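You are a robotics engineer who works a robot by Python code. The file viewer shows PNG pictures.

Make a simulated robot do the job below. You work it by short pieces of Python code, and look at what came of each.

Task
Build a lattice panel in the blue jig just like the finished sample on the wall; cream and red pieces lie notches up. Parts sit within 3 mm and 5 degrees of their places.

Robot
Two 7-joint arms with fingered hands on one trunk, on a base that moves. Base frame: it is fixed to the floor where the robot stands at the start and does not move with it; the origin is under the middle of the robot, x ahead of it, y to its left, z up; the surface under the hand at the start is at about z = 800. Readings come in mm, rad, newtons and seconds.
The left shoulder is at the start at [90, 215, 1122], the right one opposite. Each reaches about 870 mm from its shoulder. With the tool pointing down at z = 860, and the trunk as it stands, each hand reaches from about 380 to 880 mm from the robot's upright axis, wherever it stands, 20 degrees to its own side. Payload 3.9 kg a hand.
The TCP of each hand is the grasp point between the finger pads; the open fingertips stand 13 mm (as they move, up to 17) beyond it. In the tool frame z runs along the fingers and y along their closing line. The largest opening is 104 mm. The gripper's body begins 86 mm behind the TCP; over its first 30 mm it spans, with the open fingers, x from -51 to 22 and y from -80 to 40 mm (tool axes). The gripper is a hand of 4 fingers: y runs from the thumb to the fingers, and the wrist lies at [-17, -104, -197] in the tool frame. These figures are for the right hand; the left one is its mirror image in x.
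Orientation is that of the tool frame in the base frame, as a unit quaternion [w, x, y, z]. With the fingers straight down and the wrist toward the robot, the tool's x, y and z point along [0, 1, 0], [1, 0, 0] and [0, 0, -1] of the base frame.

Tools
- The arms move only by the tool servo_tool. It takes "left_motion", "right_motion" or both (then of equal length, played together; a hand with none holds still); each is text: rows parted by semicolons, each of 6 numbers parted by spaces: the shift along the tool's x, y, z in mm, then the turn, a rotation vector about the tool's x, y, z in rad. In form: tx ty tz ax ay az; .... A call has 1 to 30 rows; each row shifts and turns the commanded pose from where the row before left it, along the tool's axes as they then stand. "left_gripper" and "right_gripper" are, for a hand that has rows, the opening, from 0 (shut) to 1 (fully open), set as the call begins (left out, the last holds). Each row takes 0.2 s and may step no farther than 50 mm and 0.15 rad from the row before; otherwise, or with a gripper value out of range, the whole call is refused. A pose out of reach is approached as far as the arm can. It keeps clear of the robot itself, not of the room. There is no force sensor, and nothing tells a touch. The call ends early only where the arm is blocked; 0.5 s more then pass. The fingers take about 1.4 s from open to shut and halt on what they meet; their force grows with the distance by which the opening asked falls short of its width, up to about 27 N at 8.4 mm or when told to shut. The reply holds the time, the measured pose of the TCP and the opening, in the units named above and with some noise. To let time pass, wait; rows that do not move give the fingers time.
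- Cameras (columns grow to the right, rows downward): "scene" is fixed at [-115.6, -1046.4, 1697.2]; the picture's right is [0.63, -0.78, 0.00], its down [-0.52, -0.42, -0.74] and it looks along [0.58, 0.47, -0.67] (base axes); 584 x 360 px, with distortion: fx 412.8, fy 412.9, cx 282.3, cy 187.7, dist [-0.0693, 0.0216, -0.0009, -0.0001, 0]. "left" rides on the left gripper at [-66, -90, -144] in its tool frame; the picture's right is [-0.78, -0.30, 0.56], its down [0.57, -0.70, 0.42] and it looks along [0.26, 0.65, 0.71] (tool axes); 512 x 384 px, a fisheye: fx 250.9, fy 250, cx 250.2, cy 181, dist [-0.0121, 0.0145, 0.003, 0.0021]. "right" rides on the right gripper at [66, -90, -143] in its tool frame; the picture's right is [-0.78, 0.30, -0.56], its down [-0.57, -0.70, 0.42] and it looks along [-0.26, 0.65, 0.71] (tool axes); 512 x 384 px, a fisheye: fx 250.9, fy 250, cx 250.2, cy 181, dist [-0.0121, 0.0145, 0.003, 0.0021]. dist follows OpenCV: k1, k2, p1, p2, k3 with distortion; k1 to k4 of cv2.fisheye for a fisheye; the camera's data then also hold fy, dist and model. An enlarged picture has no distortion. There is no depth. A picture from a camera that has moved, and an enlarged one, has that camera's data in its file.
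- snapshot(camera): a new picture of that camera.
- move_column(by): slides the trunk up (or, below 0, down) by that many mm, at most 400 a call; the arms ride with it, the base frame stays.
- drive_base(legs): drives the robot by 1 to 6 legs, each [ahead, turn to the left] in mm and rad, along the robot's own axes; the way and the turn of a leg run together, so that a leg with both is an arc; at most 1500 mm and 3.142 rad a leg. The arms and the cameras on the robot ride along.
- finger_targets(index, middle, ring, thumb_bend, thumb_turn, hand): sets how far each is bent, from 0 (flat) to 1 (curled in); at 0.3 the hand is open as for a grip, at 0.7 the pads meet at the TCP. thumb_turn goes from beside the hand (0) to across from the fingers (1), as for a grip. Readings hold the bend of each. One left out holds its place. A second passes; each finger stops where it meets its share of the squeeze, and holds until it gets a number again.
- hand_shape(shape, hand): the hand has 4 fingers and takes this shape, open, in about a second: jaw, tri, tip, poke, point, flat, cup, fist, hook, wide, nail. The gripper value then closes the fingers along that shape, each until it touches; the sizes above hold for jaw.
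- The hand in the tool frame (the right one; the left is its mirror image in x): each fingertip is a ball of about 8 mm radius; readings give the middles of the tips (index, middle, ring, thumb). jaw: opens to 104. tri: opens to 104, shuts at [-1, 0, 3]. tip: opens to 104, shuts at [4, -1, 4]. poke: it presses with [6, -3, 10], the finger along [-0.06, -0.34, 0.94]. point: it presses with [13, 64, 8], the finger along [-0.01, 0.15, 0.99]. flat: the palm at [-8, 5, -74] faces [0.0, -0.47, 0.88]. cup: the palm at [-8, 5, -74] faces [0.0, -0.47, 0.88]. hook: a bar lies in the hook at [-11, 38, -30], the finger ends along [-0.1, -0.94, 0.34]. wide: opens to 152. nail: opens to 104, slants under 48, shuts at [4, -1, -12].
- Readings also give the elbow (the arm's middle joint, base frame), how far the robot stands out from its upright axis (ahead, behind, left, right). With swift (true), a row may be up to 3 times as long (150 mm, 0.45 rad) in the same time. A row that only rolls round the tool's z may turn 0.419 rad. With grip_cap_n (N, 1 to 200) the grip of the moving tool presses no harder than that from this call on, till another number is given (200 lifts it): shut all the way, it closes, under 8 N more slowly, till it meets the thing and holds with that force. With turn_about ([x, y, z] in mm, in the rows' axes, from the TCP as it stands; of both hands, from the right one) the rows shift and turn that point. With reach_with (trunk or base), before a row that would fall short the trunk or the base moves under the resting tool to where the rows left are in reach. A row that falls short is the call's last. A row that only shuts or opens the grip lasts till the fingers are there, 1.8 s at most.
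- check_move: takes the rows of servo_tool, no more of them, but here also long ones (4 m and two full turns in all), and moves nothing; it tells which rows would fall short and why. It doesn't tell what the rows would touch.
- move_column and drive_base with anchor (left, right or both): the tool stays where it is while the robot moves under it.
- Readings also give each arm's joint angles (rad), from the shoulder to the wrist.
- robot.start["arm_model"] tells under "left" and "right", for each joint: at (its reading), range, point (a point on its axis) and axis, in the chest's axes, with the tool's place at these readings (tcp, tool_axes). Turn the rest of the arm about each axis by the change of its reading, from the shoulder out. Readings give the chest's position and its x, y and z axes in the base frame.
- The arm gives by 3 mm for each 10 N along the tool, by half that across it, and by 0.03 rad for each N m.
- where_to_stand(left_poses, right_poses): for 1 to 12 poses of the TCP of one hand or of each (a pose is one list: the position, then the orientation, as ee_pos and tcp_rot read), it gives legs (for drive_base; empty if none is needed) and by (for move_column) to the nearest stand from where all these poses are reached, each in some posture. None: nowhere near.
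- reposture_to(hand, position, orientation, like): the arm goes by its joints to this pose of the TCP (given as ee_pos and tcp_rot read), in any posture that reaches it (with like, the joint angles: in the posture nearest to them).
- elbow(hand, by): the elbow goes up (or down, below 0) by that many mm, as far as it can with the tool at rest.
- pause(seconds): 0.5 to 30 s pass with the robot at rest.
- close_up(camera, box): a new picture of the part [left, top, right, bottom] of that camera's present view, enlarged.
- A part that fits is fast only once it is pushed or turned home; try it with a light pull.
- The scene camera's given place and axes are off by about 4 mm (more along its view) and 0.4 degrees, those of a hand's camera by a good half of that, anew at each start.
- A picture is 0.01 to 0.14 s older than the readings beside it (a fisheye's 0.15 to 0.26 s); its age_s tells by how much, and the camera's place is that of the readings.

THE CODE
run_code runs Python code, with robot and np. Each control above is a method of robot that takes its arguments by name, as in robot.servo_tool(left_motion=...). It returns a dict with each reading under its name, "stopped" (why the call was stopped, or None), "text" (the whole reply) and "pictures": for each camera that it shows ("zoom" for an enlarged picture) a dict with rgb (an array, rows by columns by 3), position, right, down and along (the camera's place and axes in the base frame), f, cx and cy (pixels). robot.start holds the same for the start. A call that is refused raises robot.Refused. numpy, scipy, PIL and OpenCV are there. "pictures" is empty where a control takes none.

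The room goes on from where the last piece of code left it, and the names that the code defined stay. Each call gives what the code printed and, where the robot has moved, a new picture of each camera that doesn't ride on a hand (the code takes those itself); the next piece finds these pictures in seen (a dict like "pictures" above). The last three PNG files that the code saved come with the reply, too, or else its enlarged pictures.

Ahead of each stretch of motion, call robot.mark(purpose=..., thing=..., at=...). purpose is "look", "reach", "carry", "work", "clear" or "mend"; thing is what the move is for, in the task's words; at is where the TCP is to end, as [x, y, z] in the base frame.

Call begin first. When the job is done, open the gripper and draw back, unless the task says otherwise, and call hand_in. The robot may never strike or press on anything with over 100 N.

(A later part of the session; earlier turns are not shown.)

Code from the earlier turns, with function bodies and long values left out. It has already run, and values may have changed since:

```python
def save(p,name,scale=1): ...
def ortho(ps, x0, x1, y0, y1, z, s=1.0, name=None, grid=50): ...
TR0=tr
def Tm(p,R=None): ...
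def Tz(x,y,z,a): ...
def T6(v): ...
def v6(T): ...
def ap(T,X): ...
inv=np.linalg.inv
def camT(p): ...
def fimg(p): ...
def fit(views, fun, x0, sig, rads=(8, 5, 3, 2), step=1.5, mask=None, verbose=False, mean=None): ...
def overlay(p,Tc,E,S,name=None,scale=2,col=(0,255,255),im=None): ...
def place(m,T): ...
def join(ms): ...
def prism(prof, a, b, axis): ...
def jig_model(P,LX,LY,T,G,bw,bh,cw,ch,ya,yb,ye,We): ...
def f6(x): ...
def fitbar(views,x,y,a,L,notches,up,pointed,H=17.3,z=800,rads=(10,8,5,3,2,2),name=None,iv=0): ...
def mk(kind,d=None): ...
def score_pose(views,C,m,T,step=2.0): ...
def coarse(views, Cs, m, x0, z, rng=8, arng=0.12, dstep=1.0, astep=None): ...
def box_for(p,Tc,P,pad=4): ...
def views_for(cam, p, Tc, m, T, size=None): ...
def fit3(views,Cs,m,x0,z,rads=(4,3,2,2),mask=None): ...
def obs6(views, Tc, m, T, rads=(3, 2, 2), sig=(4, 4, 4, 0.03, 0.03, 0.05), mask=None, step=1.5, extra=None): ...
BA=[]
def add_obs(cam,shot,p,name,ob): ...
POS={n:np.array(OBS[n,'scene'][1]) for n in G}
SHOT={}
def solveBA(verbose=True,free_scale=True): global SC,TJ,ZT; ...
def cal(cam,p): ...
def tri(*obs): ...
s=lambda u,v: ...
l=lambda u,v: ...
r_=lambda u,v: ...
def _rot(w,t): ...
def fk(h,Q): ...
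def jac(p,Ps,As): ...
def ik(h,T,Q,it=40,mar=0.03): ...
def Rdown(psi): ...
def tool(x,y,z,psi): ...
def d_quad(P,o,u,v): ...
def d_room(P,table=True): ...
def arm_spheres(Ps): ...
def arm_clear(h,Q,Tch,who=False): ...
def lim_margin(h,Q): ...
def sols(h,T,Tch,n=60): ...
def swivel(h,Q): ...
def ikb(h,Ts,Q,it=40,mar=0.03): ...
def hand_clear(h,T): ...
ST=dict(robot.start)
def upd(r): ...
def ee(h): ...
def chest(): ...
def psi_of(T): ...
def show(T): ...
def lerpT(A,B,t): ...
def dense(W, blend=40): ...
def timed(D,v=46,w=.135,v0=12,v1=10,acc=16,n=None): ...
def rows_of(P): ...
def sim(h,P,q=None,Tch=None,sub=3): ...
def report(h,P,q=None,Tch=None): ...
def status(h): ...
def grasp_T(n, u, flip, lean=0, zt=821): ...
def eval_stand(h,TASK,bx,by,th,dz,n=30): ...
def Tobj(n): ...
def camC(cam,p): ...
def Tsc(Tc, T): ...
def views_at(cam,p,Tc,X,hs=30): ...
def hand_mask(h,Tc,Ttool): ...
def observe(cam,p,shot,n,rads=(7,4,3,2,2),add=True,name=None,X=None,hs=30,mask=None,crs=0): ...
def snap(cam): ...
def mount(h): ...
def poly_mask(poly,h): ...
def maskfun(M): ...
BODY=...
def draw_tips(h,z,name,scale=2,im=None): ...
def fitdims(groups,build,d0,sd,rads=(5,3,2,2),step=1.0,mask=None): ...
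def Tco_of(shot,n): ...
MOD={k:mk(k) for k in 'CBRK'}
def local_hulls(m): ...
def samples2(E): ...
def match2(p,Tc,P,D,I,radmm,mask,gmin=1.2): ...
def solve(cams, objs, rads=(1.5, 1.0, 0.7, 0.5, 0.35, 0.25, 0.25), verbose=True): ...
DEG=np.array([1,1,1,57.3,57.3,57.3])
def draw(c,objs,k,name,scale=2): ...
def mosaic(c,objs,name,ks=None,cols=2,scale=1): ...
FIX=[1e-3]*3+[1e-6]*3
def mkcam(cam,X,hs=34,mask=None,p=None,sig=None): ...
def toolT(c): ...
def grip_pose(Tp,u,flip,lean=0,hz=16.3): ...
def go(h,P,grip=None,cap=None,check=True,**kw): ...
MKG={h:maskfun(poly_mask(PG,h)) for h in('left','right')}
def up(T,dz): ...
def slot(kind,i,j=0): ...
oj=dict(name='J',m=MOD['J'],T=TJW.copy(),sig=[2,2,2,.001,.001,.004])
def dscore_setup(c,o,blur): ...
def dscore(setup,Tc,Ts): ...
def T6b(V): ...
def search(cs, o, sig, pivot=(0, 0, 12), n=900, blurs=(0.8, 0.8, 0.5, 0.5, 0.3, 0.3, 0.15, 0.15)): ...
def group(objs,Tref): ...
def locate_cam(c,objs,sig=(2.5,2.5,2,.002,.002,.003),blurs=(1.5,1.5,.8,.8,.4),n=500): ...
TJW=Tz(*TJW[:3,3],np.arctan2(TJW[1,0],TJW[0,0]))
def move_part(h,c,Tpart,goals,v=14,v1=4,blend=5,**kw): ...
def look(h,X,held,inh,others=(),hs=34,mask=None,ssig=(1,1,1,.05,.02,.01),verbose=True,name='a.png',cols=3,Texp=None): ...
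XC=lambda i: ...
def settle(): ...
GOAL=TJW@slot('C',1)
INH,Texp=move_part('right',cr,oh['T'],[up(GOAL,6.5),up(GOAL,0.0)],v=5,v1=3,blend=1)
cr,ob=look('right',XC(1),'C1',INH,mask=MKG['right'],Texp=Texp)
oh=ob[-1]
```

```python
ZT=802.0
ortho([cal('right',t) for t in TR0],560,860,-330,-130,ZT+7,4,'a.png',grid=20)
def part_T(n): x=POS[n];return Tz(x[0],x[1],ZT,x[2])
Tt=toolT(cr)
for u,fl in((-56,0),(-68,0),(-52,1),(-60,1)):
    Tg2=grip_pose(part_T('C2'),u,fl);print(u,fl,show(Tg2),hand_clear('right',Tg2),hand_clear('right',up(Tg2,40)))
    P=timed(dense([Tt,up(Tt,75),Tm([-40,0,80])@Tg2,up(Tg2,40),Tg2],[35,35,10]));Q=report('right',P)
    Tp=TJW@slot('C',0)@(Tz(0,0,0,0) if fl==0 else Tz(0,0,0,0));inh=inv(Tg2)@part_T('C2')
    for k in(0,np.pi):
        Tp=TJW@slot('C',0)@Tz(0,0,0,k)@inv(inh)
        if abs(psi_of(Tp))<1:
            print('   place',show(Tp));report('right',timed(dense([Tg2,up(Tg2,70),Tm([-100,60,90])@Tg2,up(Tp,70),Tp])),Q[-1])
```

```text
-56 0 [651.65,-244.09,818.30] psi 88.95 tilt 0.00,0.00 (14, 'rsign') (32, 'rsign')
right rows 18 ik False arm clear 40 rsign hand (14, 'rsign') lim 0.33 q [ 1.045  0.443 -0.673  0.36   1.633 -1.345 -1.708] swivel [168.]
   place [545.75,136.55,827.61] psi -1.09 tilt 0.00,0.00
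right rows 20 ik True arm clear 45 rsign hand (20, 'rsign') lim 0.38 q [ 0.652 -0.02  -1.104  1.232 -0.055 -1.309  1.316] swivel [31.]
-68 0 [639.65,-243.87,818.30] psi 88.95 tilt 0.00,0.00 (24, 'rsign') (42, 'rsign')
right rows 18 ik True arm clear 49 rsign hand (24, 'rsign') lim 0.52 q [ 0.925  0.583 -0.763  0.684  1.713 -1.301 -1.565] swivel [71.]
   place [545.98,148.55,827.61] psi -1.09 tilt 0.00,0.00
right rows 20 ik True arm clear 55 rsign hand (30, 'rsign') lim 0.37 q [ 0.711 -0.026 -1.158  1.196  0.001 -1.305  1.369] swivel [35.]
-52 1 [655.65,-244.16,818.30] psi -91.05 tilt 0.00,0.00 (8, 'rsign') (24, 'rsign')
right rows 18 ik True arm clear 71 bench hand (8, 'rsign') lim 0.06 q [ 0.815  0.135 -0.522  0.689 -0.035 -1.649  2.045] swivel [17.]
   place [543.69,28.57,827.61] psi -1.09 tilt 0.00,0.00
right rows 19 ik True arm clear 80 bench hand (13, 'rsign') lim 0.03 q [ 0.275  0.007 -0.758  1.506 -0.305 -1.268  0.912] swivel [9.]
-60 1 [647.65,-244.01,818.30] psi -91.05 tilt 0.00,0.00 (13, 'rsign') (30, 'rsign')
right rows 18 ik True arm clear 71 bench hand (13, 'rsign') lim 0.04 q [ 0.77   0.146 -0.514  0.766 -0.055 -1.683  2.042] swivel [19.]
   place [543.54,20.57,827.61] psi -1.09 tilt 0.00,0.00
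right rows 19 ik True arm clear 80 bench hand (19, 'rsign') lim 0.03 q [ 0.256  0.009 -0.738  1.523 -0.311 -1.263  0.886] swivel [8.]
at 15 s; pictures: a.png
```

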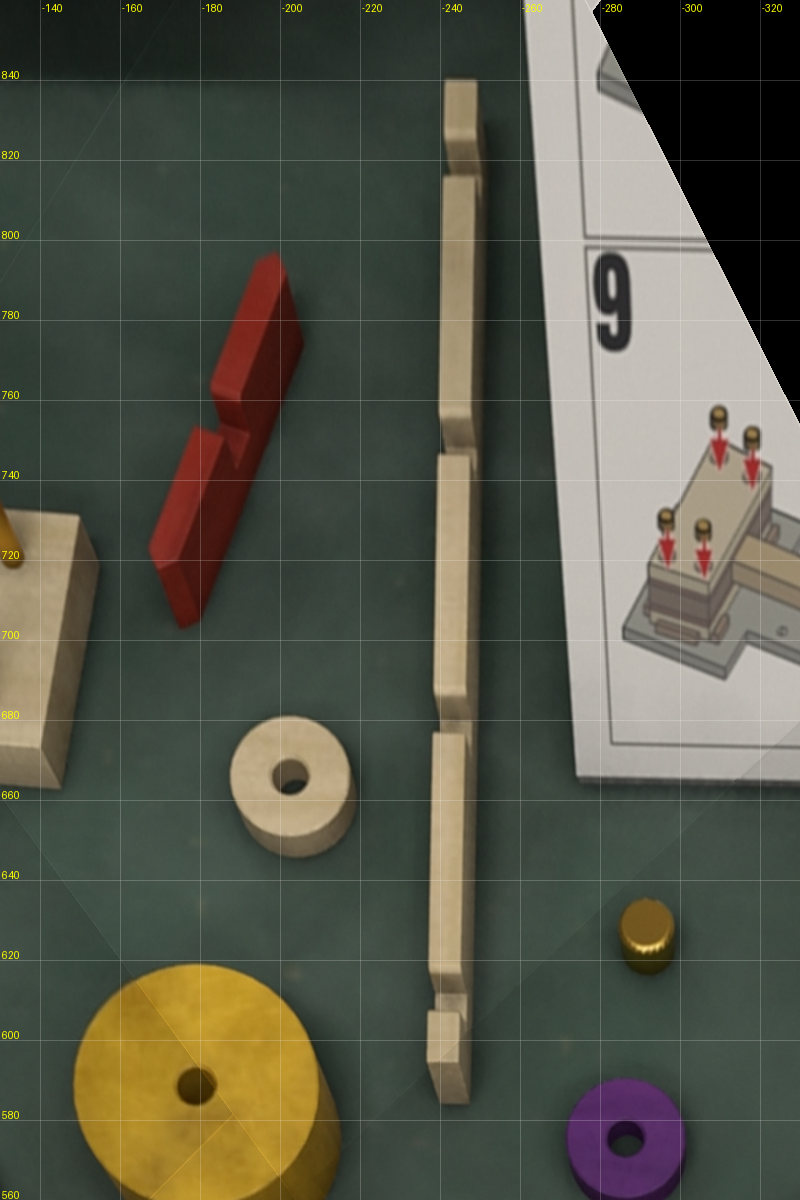

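```python
def d_clutter(P):
    def cyl(x,y,r,z):return np.hypot(np.clip(np.hypot(P[...,0]-x,P[...,1]-y)-r,0,None),np.clip(P[...,2]-z,0,None))
    def box(x0,x1,y0,y1,z):return np.sqrt(np.clip(np.maximum(x0-P[...,0],P[...,0]-x1),0,None)**2+np.clip(np.maximum(y0-P[...,1],P[...,1]-y1),0,None)**2+np.clip(P[...,2]-z,0,None)**2)
    return {'pins':np.minimum(box(675,720,-140,-122,868),box(682,728,-32,-18,868)),'block':box(668,735,-152,-8,822),'disc':cyl(580,-183,32,828),'tray':box(458,622,-558,-422,834),'cone':cyl(708,-882,29,832),'rodbase':box(476,568,-734,-642,826),'knob':cyl(562,-890,18,826)}
def held_clear(P,inh,kind):
    L=np.abs(MOD[kind][0][...,0]).max();X=np.array([[u,0,z] for u in np.linspace(-L,L,13) for z in(0,17.4)]);Q=np.array([ap(T@inh,X) for T in P])
    D={**d_room(Q,False),**d_clutter(Q)};return {k:round(v.min()-4) for k,v in D.items() if v.min()<45}
Tg2=grip_pose(part_T('C2'),-66,0)
robot.mark(purpose='clear',thing='cream rail',at=[float(v) for v in up(Tt,60)[:3,3]])
upd(robot.servo_tool(right_motion='0 0 0 0 0 0',right_gripper=0.18));status('right');print(ST['right_fingertips'])
robot.mark(purpose='reach',thing='second cream rail',at=[float(v) for v in Tg2[:3,3]])
P=timed(dense([Tt,up(Tt,80),Tm([-25,0,85])@Tg2,up(Tg2,38)],[45,40]),v0=10);Q=report('right',P)
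go('right',P);settle();print(Q[-1])
P18=BODY+[(565,574),(495,552),(460,532),(452,505),(465,482),(505,478),(525,462),(508,450),(480,440),(466,420),(490,365),(520,340),(545,300)]
MK18={h:maskfun(poly_mask(P18,h)) for h in('left','right')}
def see_part(h,n,us,mask,name='a.png',rng_=3,cols=3):
    T=part_T(n);c=mkcam(h,ap(T,[[u,0,9] for u in us]),mask=mask);o=dict(name=n,m=MOD[n[0]],T=T.copy(),sig=[4,4,2,.001,.001,.02])
    search([c],o,[rng_,rng_,1.5,.001,.001,.012],pivot=(np.mean(us),0,9),blurs=(1.5,1.5,.8,.8,.5,.3,.15));solve([c],[o],rads=(.7,.5,.35,.25,.25))
    if name:mosaic(c,[o],name,cols=cols)
    print(n,v6(o['T']));return c,o
c,o=see_part('right','C2',(-105,-75,-34,34,100),MK18['right']);save(c['p'],'b.png',2)
print(v6(inv(grip_pose(o['T'],-66,0))@toolT(c))*DEG, toolT(c)[:3,3]-ee('right')[:3,3])
```

```text
right [615.70,78.70,828.70] psi -0.96 tilt -3.22,2.46 gap 17.4 q [ 0.691  0.105 -1.033  1.197 -0.007 -1.131  1.264] sw [36.] chest [0.1, 0.6, 1257.6] t 16.7
[[8.5, 18.3, 4.6], [-10.5, 16.9, 3.7], [-29.9, -6.4, -54.4], [0.0, -19.4, 3.1]]
right rows 17 ik True arm clear 65 rsign hand (40, 'rsign') lim 0.52 q [ 0.896  0.679 -0.738  0.882  1.708 -1.332 -1.443] swivel [70.]
right [643.40,-244.00,860.20] psi 89.08 tilt -0.11,0.12 gap 19.5 q [ 0.911  0.677 -0.75   0.867  1.723 -1.337 -1.445] sw [70.] chest [0.3, 0.5, 1257.5] t 20.6
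[ 0.896  0.679 -0.738  0.882  1.708 -1.332 -1.443]
C2 d [ 0.22 -0.16  0.25  0.02  0.06  0.07] sd [0.99 1.   0.9  0.05 0.05 0.07]  | n622 med 0.034
cam right [-0.04  0.01  0.05 -0.05  0.05 -0.07]
C2 [ 709.889 -244.145  802.578    0.       0.001   -0.016]
[  0.435  -0.842 -40.751   0.069   0.057   0.102] [1.229 0.159 0.321]
at 21 s; pictures: scene, a.png, b.png
```

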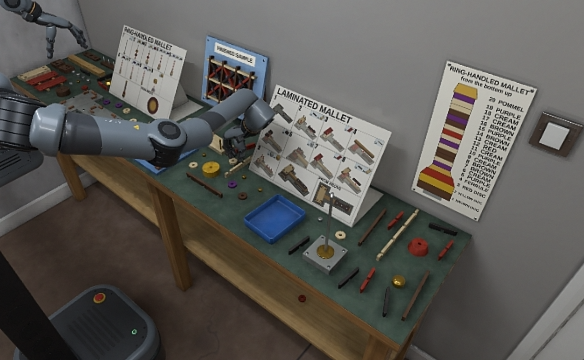

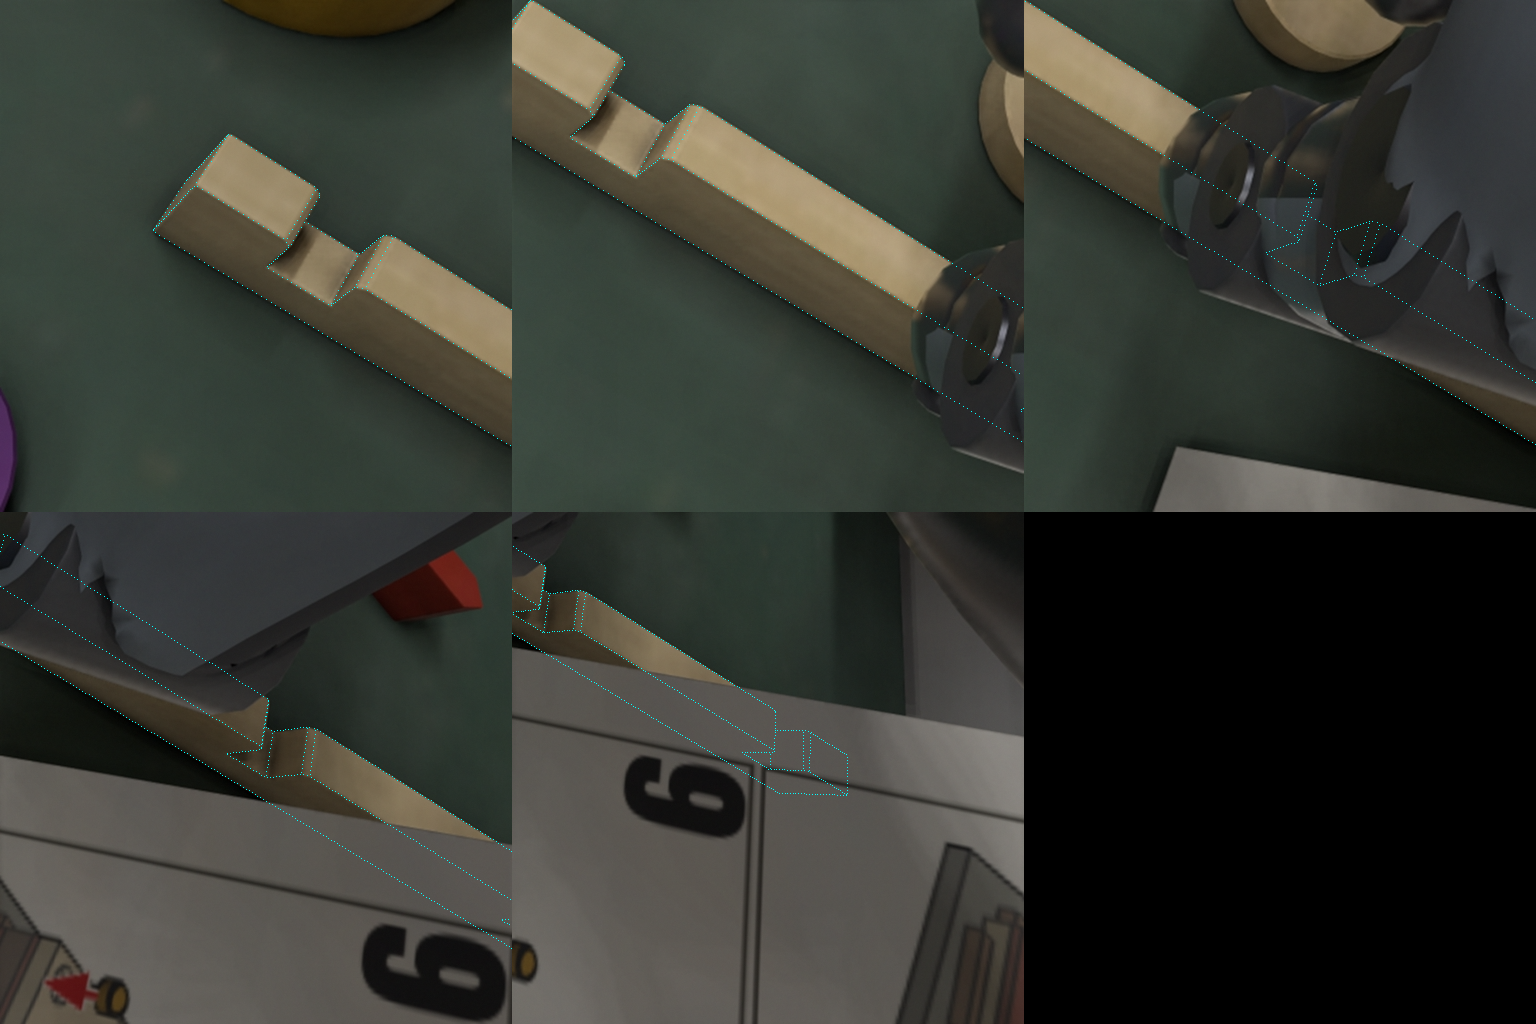

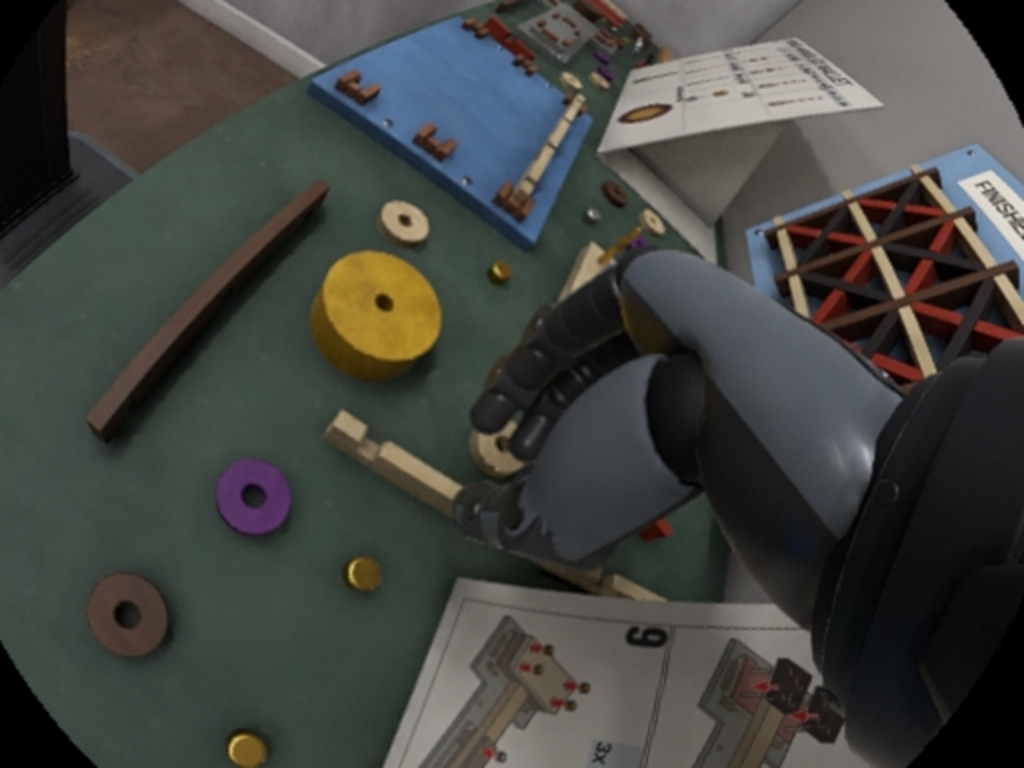

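```python
def ba_add(c,n,T,shot,m=None,pre=True,others=()):
    m=m or MOD[n[0]];cc=dict(c);cc['T']=c['T'].copy();cc['T0']=c['T'].copy();cc['sig']=FIX
    o=dict(name=n,m=m,T=T.copy(),sig=[4,4,2,.001,.001,.02])
    if pre:search([cc],o,[2,2,1.5,.001,.001,.006],blurs=(1.5,.8,.8,.5,.3,.15),n=500)
    o['sig']=[5,5,5,.1,.1,.1];o['T0']=o['T'].copy();solve([cc],[o]+[dict(x,use=False,sig=FIX) for x in others],rads=(.6,.45,.35,.25,.25),verbose=False)
    Cv=o['cov']*4+np.diag([.05]*3+[.0005]*3)**2
    BA.append(dict(cam=c['name'],shot=shot,Tc=camT(c['p']),obj=n,Tco=inv(cc['T'])@o['T'],Rm=np.linalg.cholesky(inv(Cv)).T,rv=np.zeros(6)));print(shot,n,v6(o['T'])*DEG,o['sd']*DEG)
    return o
BA[:]=[b for b in BA if b['shot'] in('S','left0','right0')]
ba_add(cr,'J',TJW,'right3',pre=False,others=[oh])
ba_add(c,'C2',o['T'],'right4',pre=False)
cb=mkcam('right',ap(part_T('B1'),[[u,0,9] for u in(-75,-35,10,60)]),mask=MK18['right'],p=c['p']);ba_add(cb,'B1',part_T('B1'),'right4')
cj=mkcam('right',ap(TJW,[[x,y,5] for x,y in((-68,-115),(0,-115),(68,-115),(-30,115),(68,60))]),mask=MK18['right'],p=c['p'],hs=30);oj=ba_add(cj,'J',TJW,'right4',others=[oh])
o1=dict(name='C1',m=MOD['C'],T=oj['T']@slot('C',1),sig=[1,1,1,.05,.01,.01]);oj=dict(name='J',m=MOD['J'],T=oj['T'],sig=FIX);solve([cj],[oj,o1]);mosaic(cj,[oj,o1],'a.png',cols=3)
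cl=mkcam('left',ap(TJW,[[60,100,8],[60,-100,8],[-40,115,8],[-40,-115,8]]),hs=28);ba_add(cl,'J',TJW,'left4',others=[oh])
SHOT.clear();solveBA();print({k:v*[1,1,1,1e3,1e3,1e3] for k,v in SHOT.items()});print(v6(mount('right')),POS['J'],POS['C2'])
def cmd_pose(h):
    # where the rows start from, as check_move tells it
    f=lambda row:np.mean(robot.check_move(**{h+'_motion':row})[h+' fingertips at the last pose, as now bent (base frame)'],0)
    p0=f('0 0 0 0 0 0');A=np.array([(f(r)-p0)/1500 for r in('1500 0 0 0 0 0','0 1500 0 0 0 0')]);R=np.c_[A[0],A[1],np.cross(A[0],A[1])];u,_,vt=np.linalg.svd(R);R=u@vt
    return Tm(p0-R@np.mean(ST[h+'_fingertips'],0),R)
print(show(cmd_pose('right')),show(ee('right')),show(toolT(c)))
```

```text
right3 J [544.685  80.558 811.313   0.001   0.002  -1.091] [0.005 0.012 0.014 0.008 0.013 0.003]
right4 C2 [ 709.857 -244.147  802.62     0.095    0.137   -0.894] [0.026 0.031 0.053 0.087 0.038 0.019]
right4 B1 [ 514.4   -218.015  802.821   -0.045    0.1     88.814] [0.052 0.038 0.128 0.087 0.072 0.023]
right4 J [546.546  81.248 813.829   0.069  -0.03   -1.044] [0.005 0.025 0.013 0.003 0.006 0.002]
J d [-0.  0. -0.  0.  0.  0.] sd [0. 0. 0. 0. 0. 0.]  | n2898 med 0.091
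C1 d [-0.96 -0.14  1.05  0.11  0.09  0.19] sd [0.47 0.04 0.2  0.09 0.03 0.01]  | n885 med 0.054
cam right [ 0.01 -0.01  0.01  0.   -0.    0.  ]
left4 J [547.65   80.161 812.662  -0.215   0.005  -1.183] [0.012 0.011 0.031 0.009 0.013 0.003]
cost 584.500018013785 186 ZT,SC,TJ [802.181   0.998  11.149] [1.514 0.001 0.045]
scene [ 0.57  -3.846 -6.745  2.727  3.082 -2.117] [1.588 1.291 1.926 0.202 0.937 0.842]
left [ 0.592  2.468  1.106  2.428 -2.374  2.27 ] [1.048 0.979 1.168 1.001 0.89  1.111]
right [ 0.481 -1.961  1.151 -3.929 -1.565  3.882] [0.957 0.885 1.074 0.888 0.812 1.034]
{'left0': array([-0.494,  0.102,  1.343,  1.11 ,  0.685,  0.128]), 'left4': array([ 0.591,  0.29 , -1.166, -0.84 , -0.949,  0.124]), 'right0': array([-0.179, -0.321,  0.292, -0.148, -0.468, -0.21 ]), 'right3': array([ 0.599, -0.143, -0.238,  0.746,  0.137,  1.057]), 'right4': array([-0.343,  0.152,  0.129, -1.035,  0.158, -0.415])}
[  67.627  -88.11  -143.864   -0.627    0.818    2.446] [546.409  81.284  -0.02 ] [ 708.552 -243.885   -0.021]
[642.83,-244.00,859.12] psi 89.02 tilt 0.11,0.11 [642.30,-244.10,859.40] psi 89.08 tilt 0.00,0.11 [644.43,-244.65,859.90] psi 89.09 tilt 0.05,0.11
at 21 s; pictures: scene, a.png
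```

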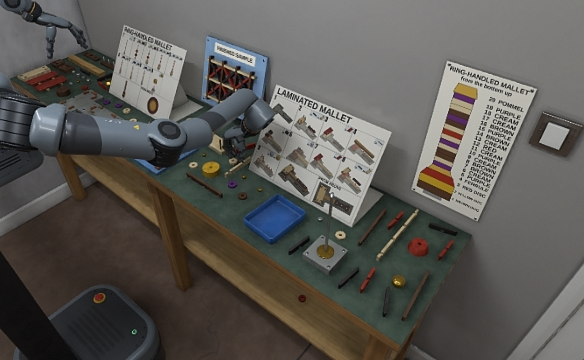

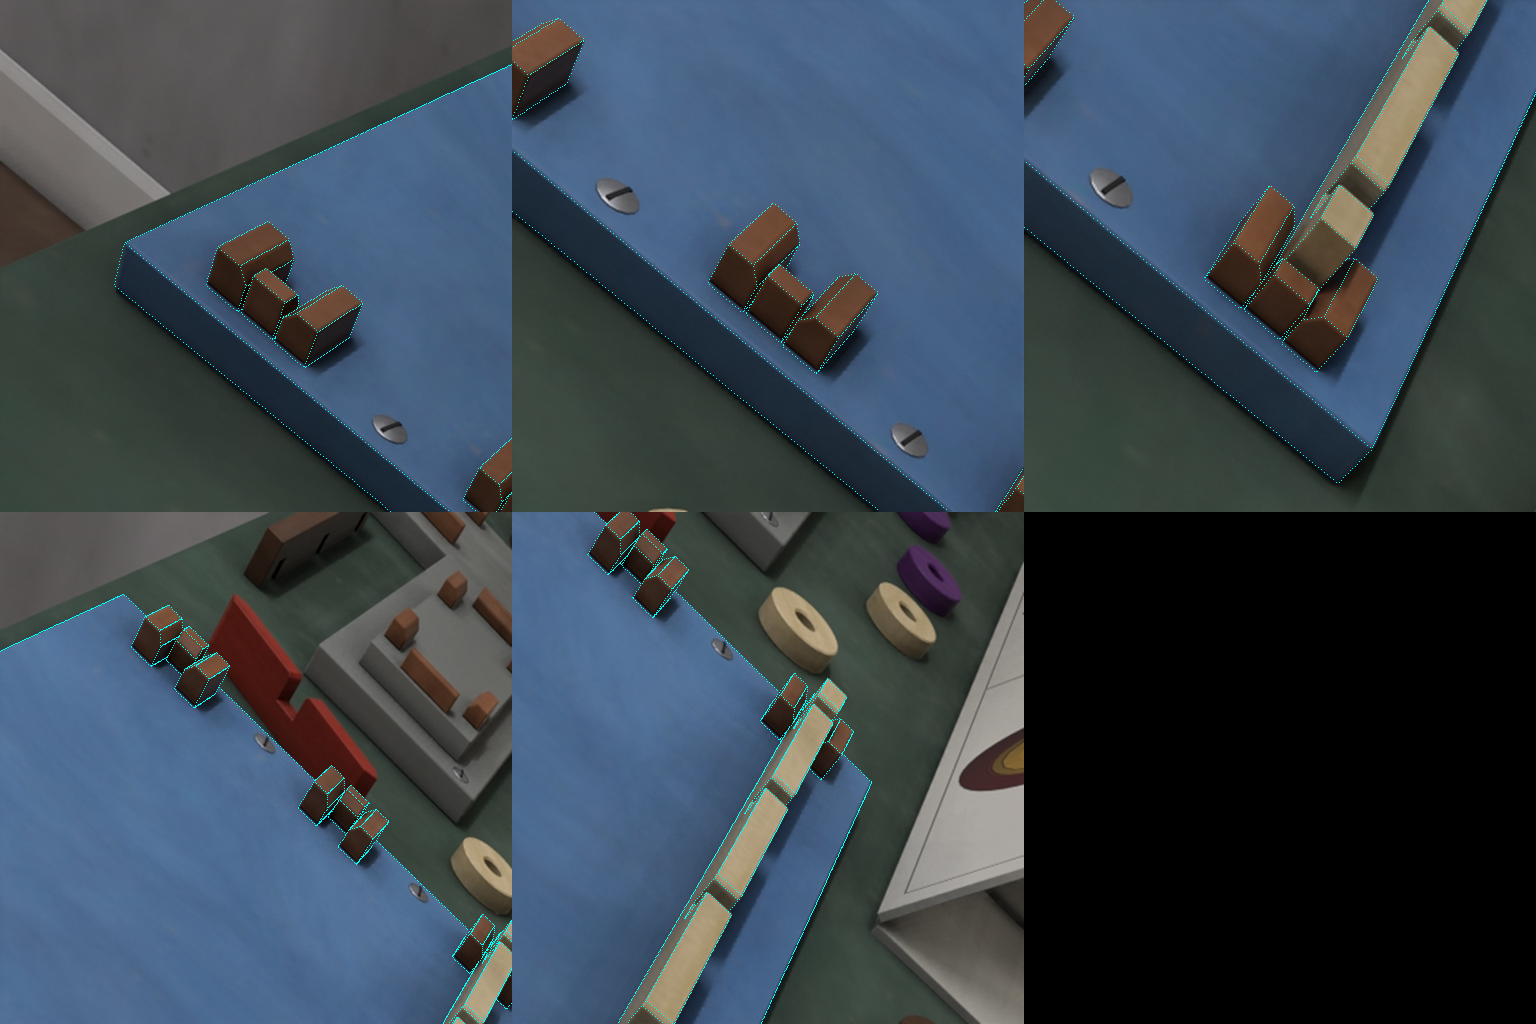

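```python
def pick(h,c,o,u,flip,lean=0,hz=16.3,cap=10,yoff=0):
    Tt=toolT(c);Tg=grip_pose(o['T'],u,flip,lean,hz)@Tm([0,yoff,0]);d=Tt[2,3]-Tg[2,3]
    go(h,timed(dense([Tt,up(Tg,min(18,d*.55)),Tg],8),v=22,v0=8,v1=6))
    upd(robot.servo_tool(**{h+'_motion':'0 0 0 0 0 0',h+'_gripper':0.0},grip_cap_n=cap));status(h);print(ST[h+'_fingertips'])
    return inv(Tg)@o['T']
def see_held(h,n,inh,us,mask,name='a.png',ssig=(1,1.5,1,.04,.015,.012),cols=3,hs=34):
    p=snap(h);T=camC(h,p)@inv(mount(h))@inh;c=mkcam(h,ap(T,[[u,0,9] for u in us]),mask=mask,p=p,sig=FIX,hs=hs)
    o=dict(name=n,m=MOD[n[0]],T=T,sig=[3,3,3,.1,.1,.1]);search([c],o,ssig,pivot=(inv(inh)[0,3],0,12));solve([c],[o],rads=(.6,.45,.35,.25,.25))
    if name:mosaic(c,[o],name,cols=cols)
    new=inv(toolT(c))@o['T'];print('in hand change',v6(inv(inh)@new)*DEG,'grip point',ap(new,[inv(inh)[0,3],0,12.5]));return c,o,new
inh0=pick('right',c,o,-66,0)
c,o,INH=see_held('right','C2',Tm([0,-2.5,0])@inh0,(-110,-85,20,60),MKG['right']);save(c['p'],'b.png',2)
```

```text
right [643.40,-242.90,815.20] psi 89.08 tilt 0.00,0.11 gap 19.5 q [ 0.942  0.555 -0.75   0.634  1.7   -1.311 -1.583] sw [70.] chest [0.1, 0.5, 1257.5] t 22.2
right [643.30,-243.30,815.20] psi 89.08 tilt 0.00,0.11 gap 4.7 q [ 0.941  0.557 -0.75   0.637  1.7   -1.311 -1.581] sw [70.] chest [0.2, 0.5, 1257.5] t 23.3
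[[7.9, 9.5, 3.1], [-11.0, 8.8, 3.7], [-30.3, -7.1, -53.7], [0.0, -12.0, 3.4]]
C2 d [-0.03 -0.   -0.05 -0.03  0.06  0.02] sd [0.02 0.03 0.04 0.09 0.03 0.02]  | n628 med 0.039
cam right [ 0. -0. -0. -0.  0. -0.]
in hand change [-0.325  2.233  1.108  0.203 -0.102 -0.215] grip point [ 0.347 -0.064  2.81 ]
at 23 s; pictures: scene, a.png, b.png
```

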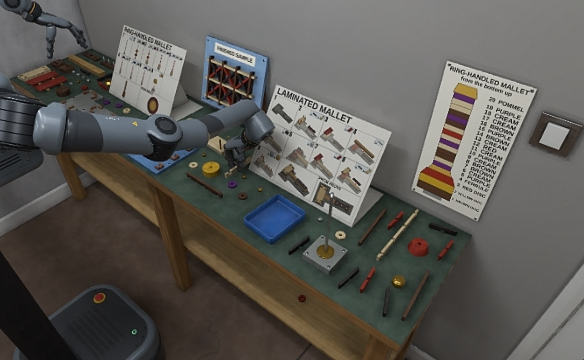

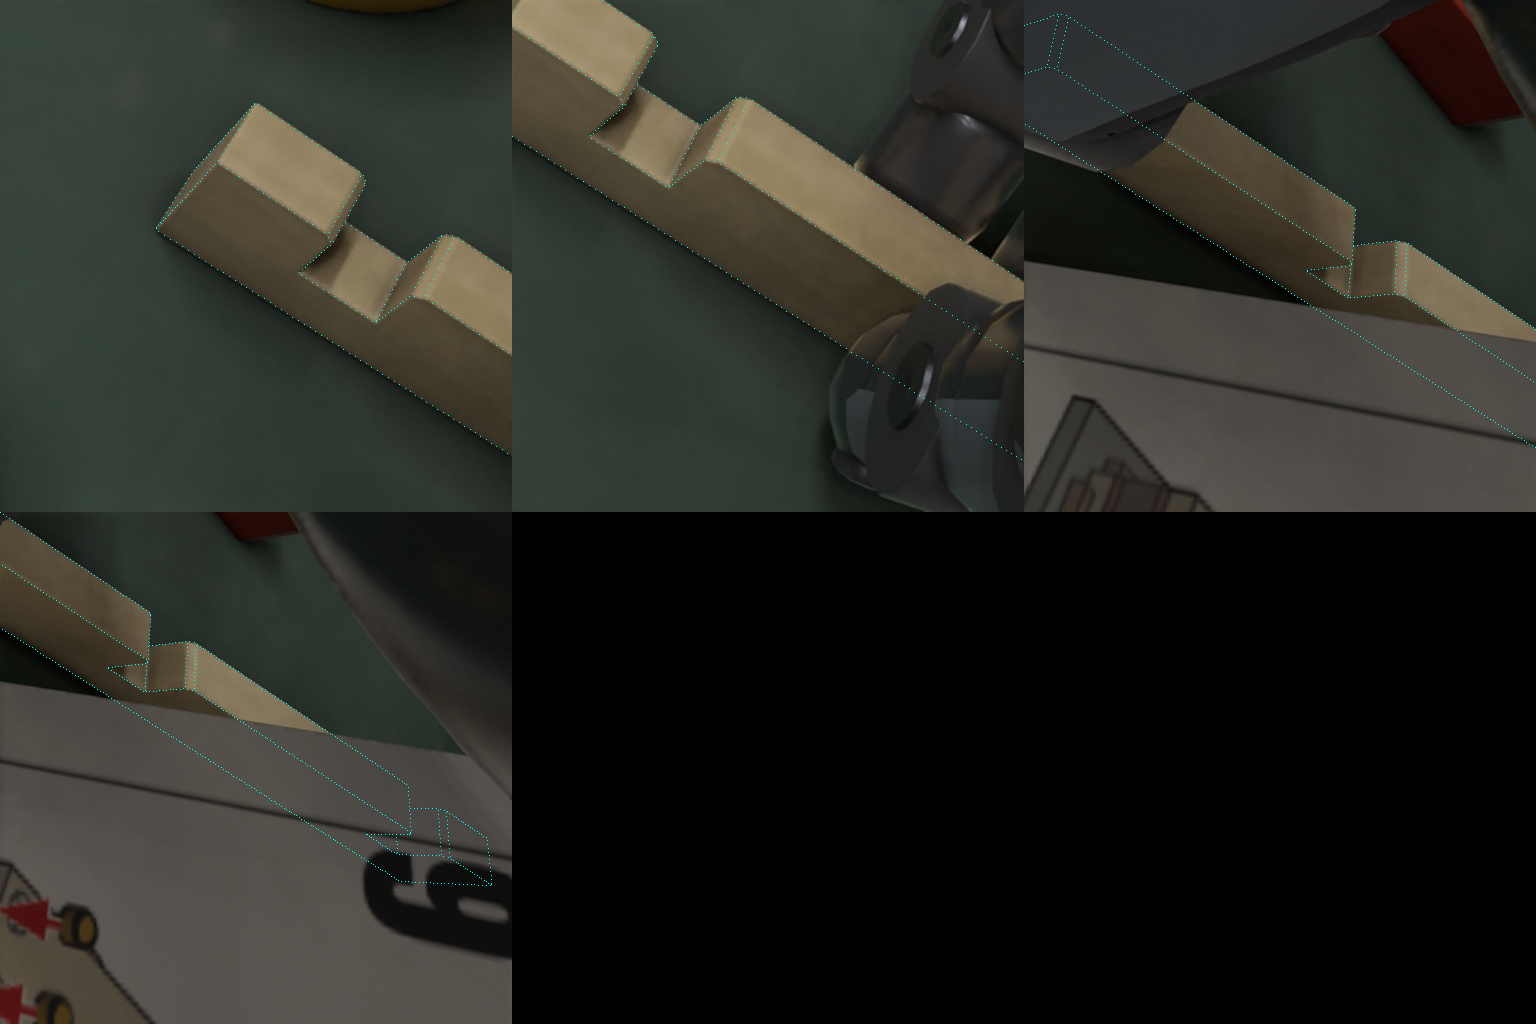

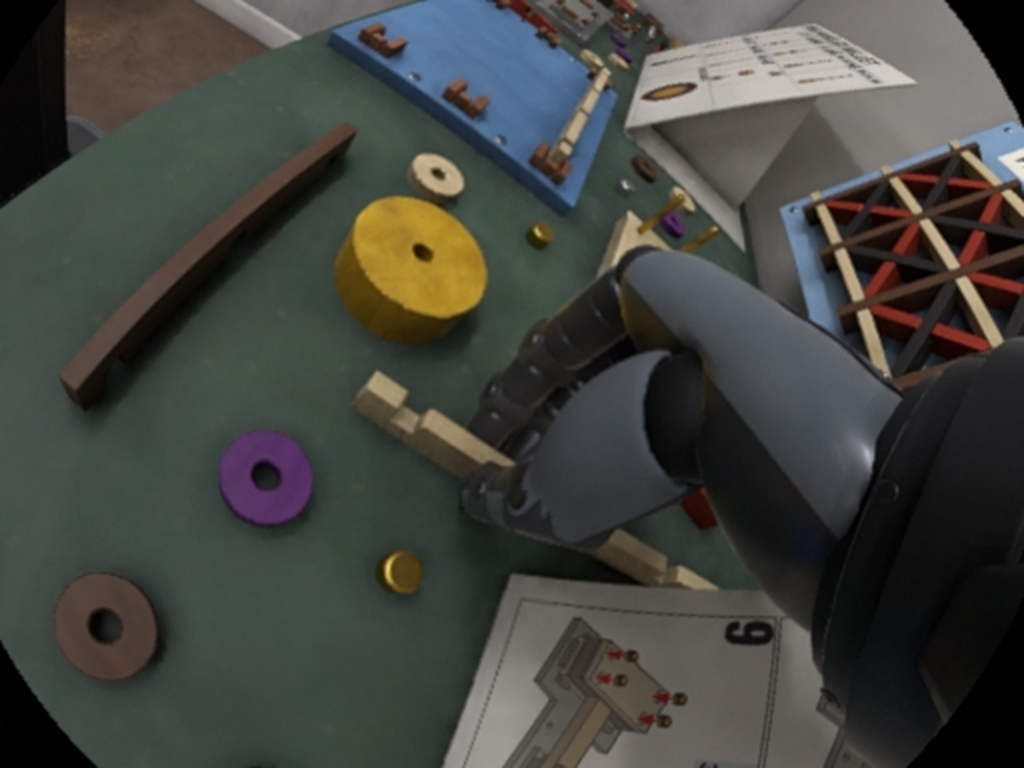

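```python
TJW=Tz(546.0,81.0,813.0,-0.019);ZP=0.7
def slotW(kind,i,j=0,flip=0): return TJW@Tm([0,0,ZP])@slot(kind,i,j)@Tz(0,0,0,np.pi*flip)
def place_pose(kind,i,j,inh,psi_deg):
    best=min((0,1),key=lambda f:abs((psi_of(slotW(kind,i,j,f)@inv(inh))-np.radians(psi_deg)+np.pi)%(2*np.pi)-np.pi));return slotW(kind,i,j,best)@inv(inh),best
Tt=cmd_pose('right');Tp,FL=place_pose('C',0,0,INH,0);print(show(Tt),show(Tp),FL)
W=[Tt,up(Tt,55),tool(570,-215,925,np.radians(89)),tool(545,-40,925,np.radians(45)),up(Tp,70),up(Tp,24)]
P=timed(dense(W,[30,50,80,35]),v0=8,v1=8);Q=report('right',P);print(held_clear(P[2:],INH,'C'))
robot.mark(purpose='carry',thing='second cream rail',at=[float(v) for v in Tp[:3,3]])
go('right',P);settle();print(ST['right_fingertips'])
PLACED={'C1':TJW@Tm([0,0,ZP])@slot('C',1)}
def others(names=None,sig=(.5,.5,.3,.02,.002,.004)): return [dict(name=n,m=MOD[n[0]],T=T.copy(),sig=list(sig)) for n,T in PLACED.items() if names is None or n in names]
X=ap(TJW,[[0,115,12],[68,115,8],[0,85,25],[0,-30,25],[0,-100,20],[-68,115,3],[68,-115,8],[-68,-115,3]])
cr,ob=look('right',X,'C2',INH,others(),mask=MKG['right'],ssig=(1,1.5,2,.06,.04,.015),cols=4,Texp=P[-1]);oh=ob[-1];save(cr['p'],'b.png',2)
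print('part vs slot',v6(inv(slotW('C',0,0,FL))@oh['T'])*DEG)
```

```text
[641.89,-242.17,817.89] psi 89.02 tilt 0.08,0.08 [547.32,146.63,829.01] psi -0.87 tilt 0.20,0.10 1
right rows 19 ik True arm clear 52 rsign hand (27, 'rsign') lim 0.41 q [ 0.744  0.012 -1.153  1.285  0.05  -1.369  1.358] swivel [38.]
{'rsign': 27, 'sample': 25, 'wall': 37, 'pins': 39, 'disc': 24}
right [547.20,146.20,853.00] psi -0.89 tilt 0.00,0.16 gap 2.9 q [ 0.761  0.024 -1.175  1.295  0.07  -1.368  1.379] sw [39.] chest [-0.2, 0.8, 1256.3] t 27.6
[[8.3, 10.2, 3.4], [-10.9, 7.5, 3.8], [-29.5, -5.2, -63.9], [0.1, -10.3, 3.0]]
J d [ 0.  0. -0. -0.  0. -0.] sd [0. 0. 0. 0. 0. 0.]  | n1638 med 0.058
C1 d [-0.07  0.02  0.39 -0.64 -0.32  0.43] sd [0.03 0.07 0.09 0.15 0.04 0.03]  | n223 med 0.030
C2 d [-0.02 -0.25  0.07 -0.77  0.05  0.12] sd [0.03 0.05 0.05 0.13 0.03 0.02]  | n682 med 0.150
cam right [-0.06  0.21 -0.04  0.05  0.02  0.  ]
in hand change [-0.454 -2.153 -2.26  -3.441  3.386 -2.773]
tool vs expected [-1.052 -0.644 -0.576 -0.234  0.1   -0.054]
part vs slot [ 0.572 -2.659 22.192 -3.212  3.491 -2.71 ]
at 28 s; pictures: scene, b.png
```

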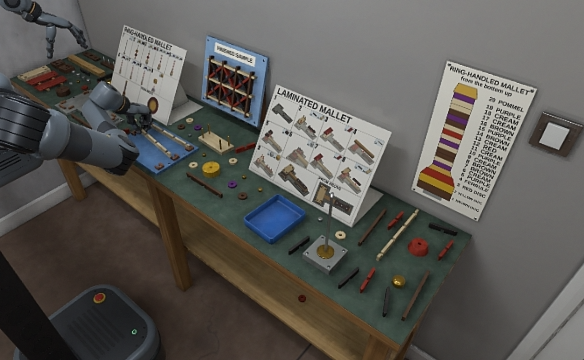

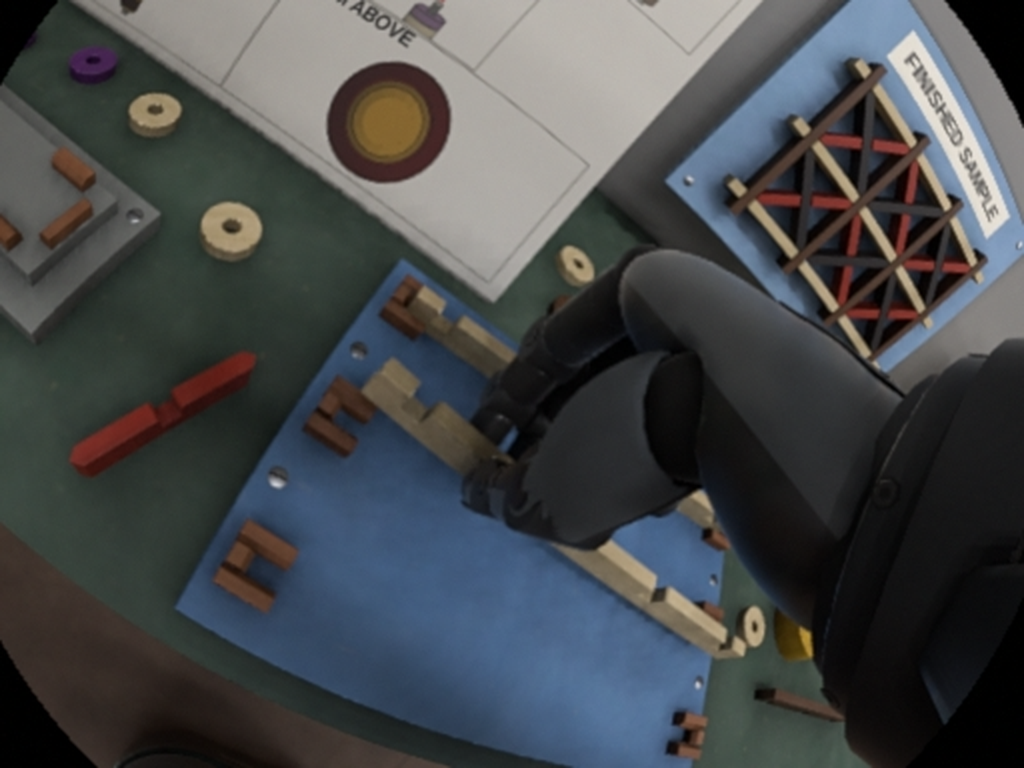

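```python
best=None
for k in range(3):
    o2=dict(name='C2',m=MOD['C'],T=oh['T'].copy(),sig=[3,3,3,.1,.1,.1]);search([cr],o2,[1,1.5,2,.08,.03,.02],pivot=(-66,0,12),n=1200,blurs=(1.5,1.5,.8,.8,.5,.5,.3,.3,.15))
    o2['T0']=o2['T'].copy();solve([cr],ob[:-1]+[o2],rads=(.6,.45,.35,.25,.25));print('part vs slot',v6(inv(slotW('C',0,0,FL))@o2['T'])*DEG)
mosaic(cr,ob[:-1]+[o2],'a.png',ks=[0,1,2,3,4,6],cols=3)
```

```text
J d [ 0.  0. -0. -0.  0. -0.] sd [0. 0. 0. 0. 0. 0.]  | n1658 med 0.051
C1 d [-0.07  0.    0.37 -0.64 -0.32  0.43] sd [0.03 0.07 0.08 0.14 0.04 0.03]  | n223 med 0.031
C2 d [ 0.05  0.09 -0.05  0.16 -0.01 -0.  ] sd [0.02 0.03 0.03 0.08 0.02 0.01]  | n981 med 0.057
cam right [-0.04  0.21 -0.04  0.05  0.02  0.  ]
part vs slot [ 0.466 -6.559 21.426 -1.433  3.295 -5.39 ]
J d [ 0.  0. -0. -0.  0. -0.] sd [0. 0. 0. 0. 0. 0.]  | n1657 med 0.051
C1 d [-0.06  0.02  0.39 -0.64 -0.33  0.43] sd [0.03 0.07 0.08 0.14 0.04 0.03]  | n223 med 0.033
C2 d [ 0.06  0.08 -0.07  0.15 -0.01 -0.01] sd [0.02 0.03 0.03 0.08 0.02 0.01]  | n981 med 0.057
cam right [-0.04  0.21 -0.04  0.05  0.02  0.  ]
part vs slot [ 0.466 -6.56  21.425 -1.435  3.294 -5.391]
J d [ 0.  0. -0. -0.  0. -0.] sd [0. 0. 0. 0. 0. 0.]  | n1657 med 0.051
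C1 d [-0.06  0.02  0.39 -0.64 -0.33  0.43] sd [0.03 0.07 0.09 0.14 0.04 0.03]  | n223 med 0.033
C2 d [ 0.05  0.08 -0.06  0.16 -0.01 -0.01] sd [0.02 0.03 0.03 0.08 0.02 0.01]  | n981 med 0.057
cam right [-0.04  0.21 -0.04  0.05  0.02  0.  ]
part vs slot [ 0.465 -6.56  21.426 -1.435  3.294 -5.39 ]
at 28 s; pictures: a.png
```

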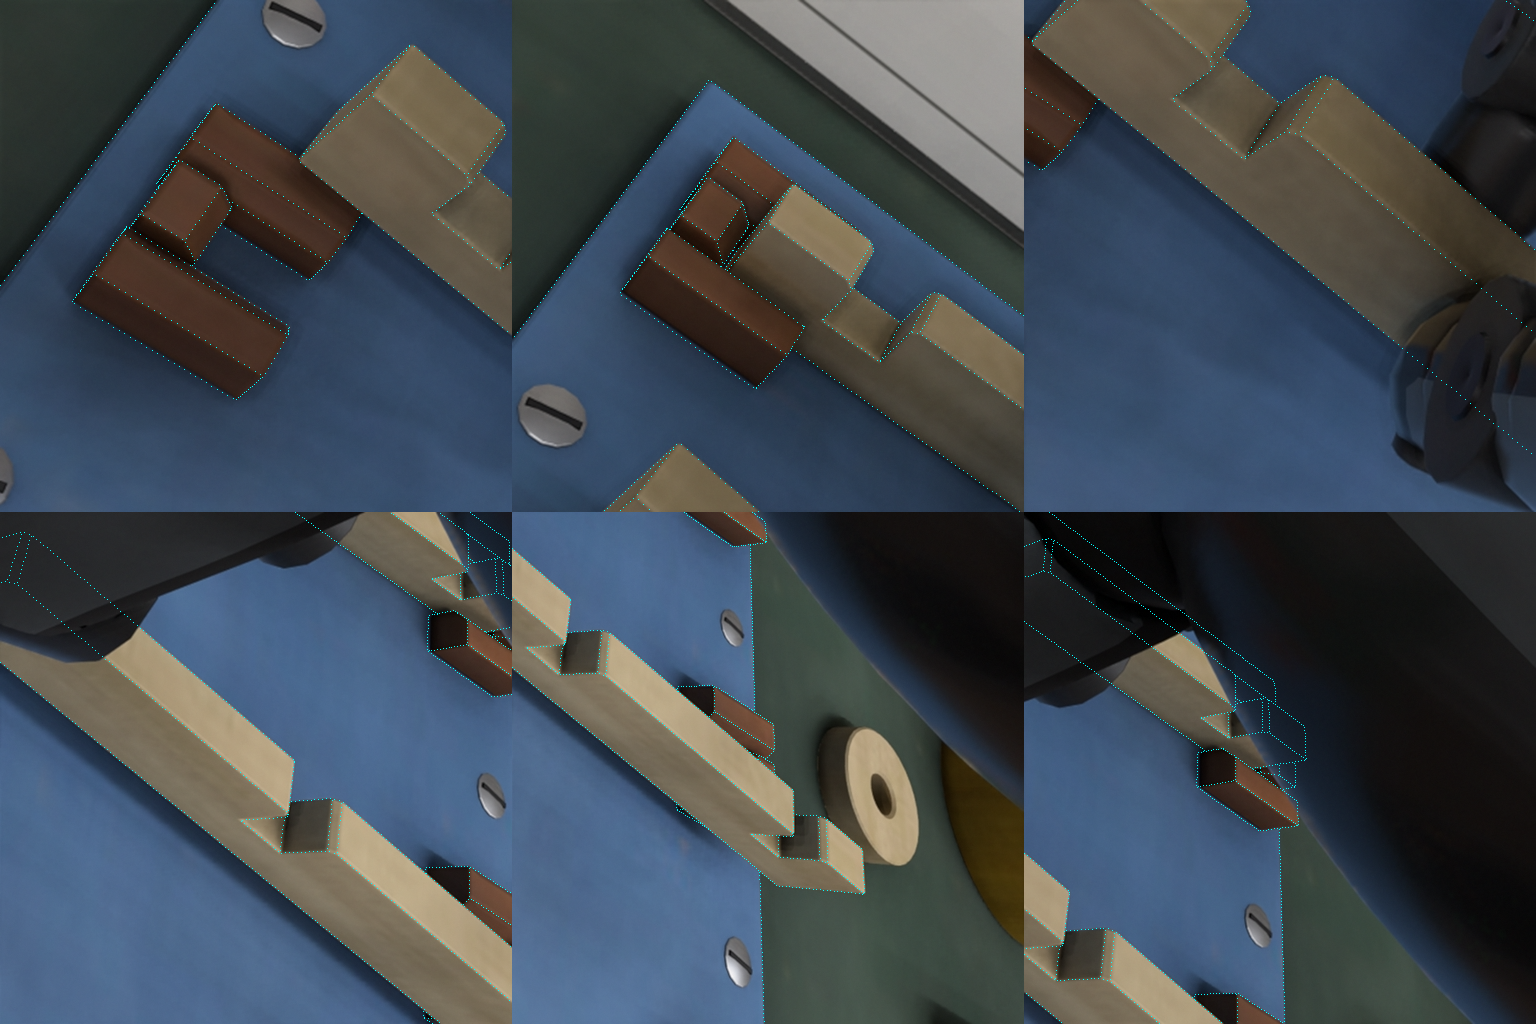

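```python
def look(h,X,held,inh,others=(),hs=34,mask=None,ssig=(1,1.5,1.5,.06,.04,.04),verbose=True,name='a.png',cols=3,Texp=None,ks=None,reps=2):
    c=mkcam(h,X,hs=hs,mask=mask)
    oj=dict(name='J',m=MOD['J'],T=TJW.copy(),sig=FIX);objs=[oj]+[dict(o) for o in others]
    c['sig']=[2,2,2,.002,.002,.003];rep=c['T'].copy()
    locate_cam(c,objs,sig=(1.5,1.5,1.5,.0015,.0015,.002),blurs=(1.2,.8,.8,.4,.4))
    if held:
        oh=dict(name=held,m=MOD[held[0]],T=toolT(c)@inh,sig=[3,3,3,.1,.1,.1]);T0=oh['T'].copy();pv=(inv(inh)[0,3],0,12);R=[]
        for k in range(reps):
            oh['T']=T0.copy();search([c],oh,np.array(ssig)*(1 if k%2==0 else .4),pivot=pv,n=1200,blurs=(1.5,1.5,.8,.8,.5,.5,.3,.3,.15) if k%2==0 else(.8,.8,.5,.3,.3,.15));R.append(oh['T'].copy())
        sc=[dscore(dscore_setup(c,dict(oh,T=T),.15),c['T'],T[None])[0] for T in R];oh['T']=R[int(np.argmax(sc))];print('scores',np.round(sc));objs.append(oh)
    solve([c],objs,rads=(.7,.55,.45,.35,.25,.25),verbose=verbose)
    if name:mosaic(c,objs,name,cols=cols,ks=ks if ks is not None else range(min(6,len(c['views']))))
    if held:print('in hand change',v6(inv(inh)@inv(toolT(c))@oh['T'])*DEG)
    if Texp is not None:print('tool vs expected',v6(inv(Texp)@toolT(c))*DEG)
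    return c,objs
def others(names=None,sig=(.5,.5,.15,.004,.0008,.004)): return [dict(name=n,m=MOD[n[0]],T=T.copy(),sig=list(sig)) for n,T in PLACED.items() if names is None or n in names]
GOAL=slotW('C',0,0,FL)
INH,Texp=move_part('right',cr,o2['T'],[up(GOAL,13)],v=10);settle();print(ST['right_fingertips'])
X=ap(TJW,[[0,115,10],[68,115,8],[0,85,20],[0,-30,20],[0,-100,15],[68,-115,8],[-68,115,3],[-68,-115,3]])
cr,ob=look('right',X,'C2',INH,others(),mask=MKG['right'],Texp=Texp);oh=ob[-1]
print('part vs slot',v6(inv(GOAL)@oh['T'])*DEG)
```

```text
right [547.30,148.70,840.50] psi 4.65 tilt -1.17,-3.13 gap 2.9 q [ 0.773  0.028 -1.22   1.262  0.066 -1.319  1.316] sw [42.] chest [-0.1, 0.4, 1256.3] t 29.2
[[8.3, 10.2, 3.4], [-11.5, 7.2, 3.4], [-29.5, -5.2, -63.9], [0.6, -11.1, 2.9]]
scores [2234. 2233.]
J d [-0.  0. -0. -0.  0. -0.] sd [0. 0. 0. 0. 0. 0.]  | n1634 med 0.056
C1 d [-0.21 -0.19  0.15 -0.4  -0.11  0.27] sd [0.03 0.07 0.06 0.11 0.03 0.03]  | n329 med 0.047
C2 d [ 0.1   0.06 -0.03  0.04  0.    0.03] sd [0.02 0.03 0.03 0.08 0.02 0.01]  | n1081 med 0.049
cam right [ 0.08  0.09 -0.09  0.02 -0.02 -0.02]
in hand change [-0.085 -2.602  1.493  2.513 -1.223 -2.43 ]
tool vs expected [ 0.032  0.131  0.035  0.092  0.127 -0.056]
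part vs slot [-0.152 -2.436 14.329  2.404 -1.108 -2.378]
at 30 s; pictures: scene, a.png
```

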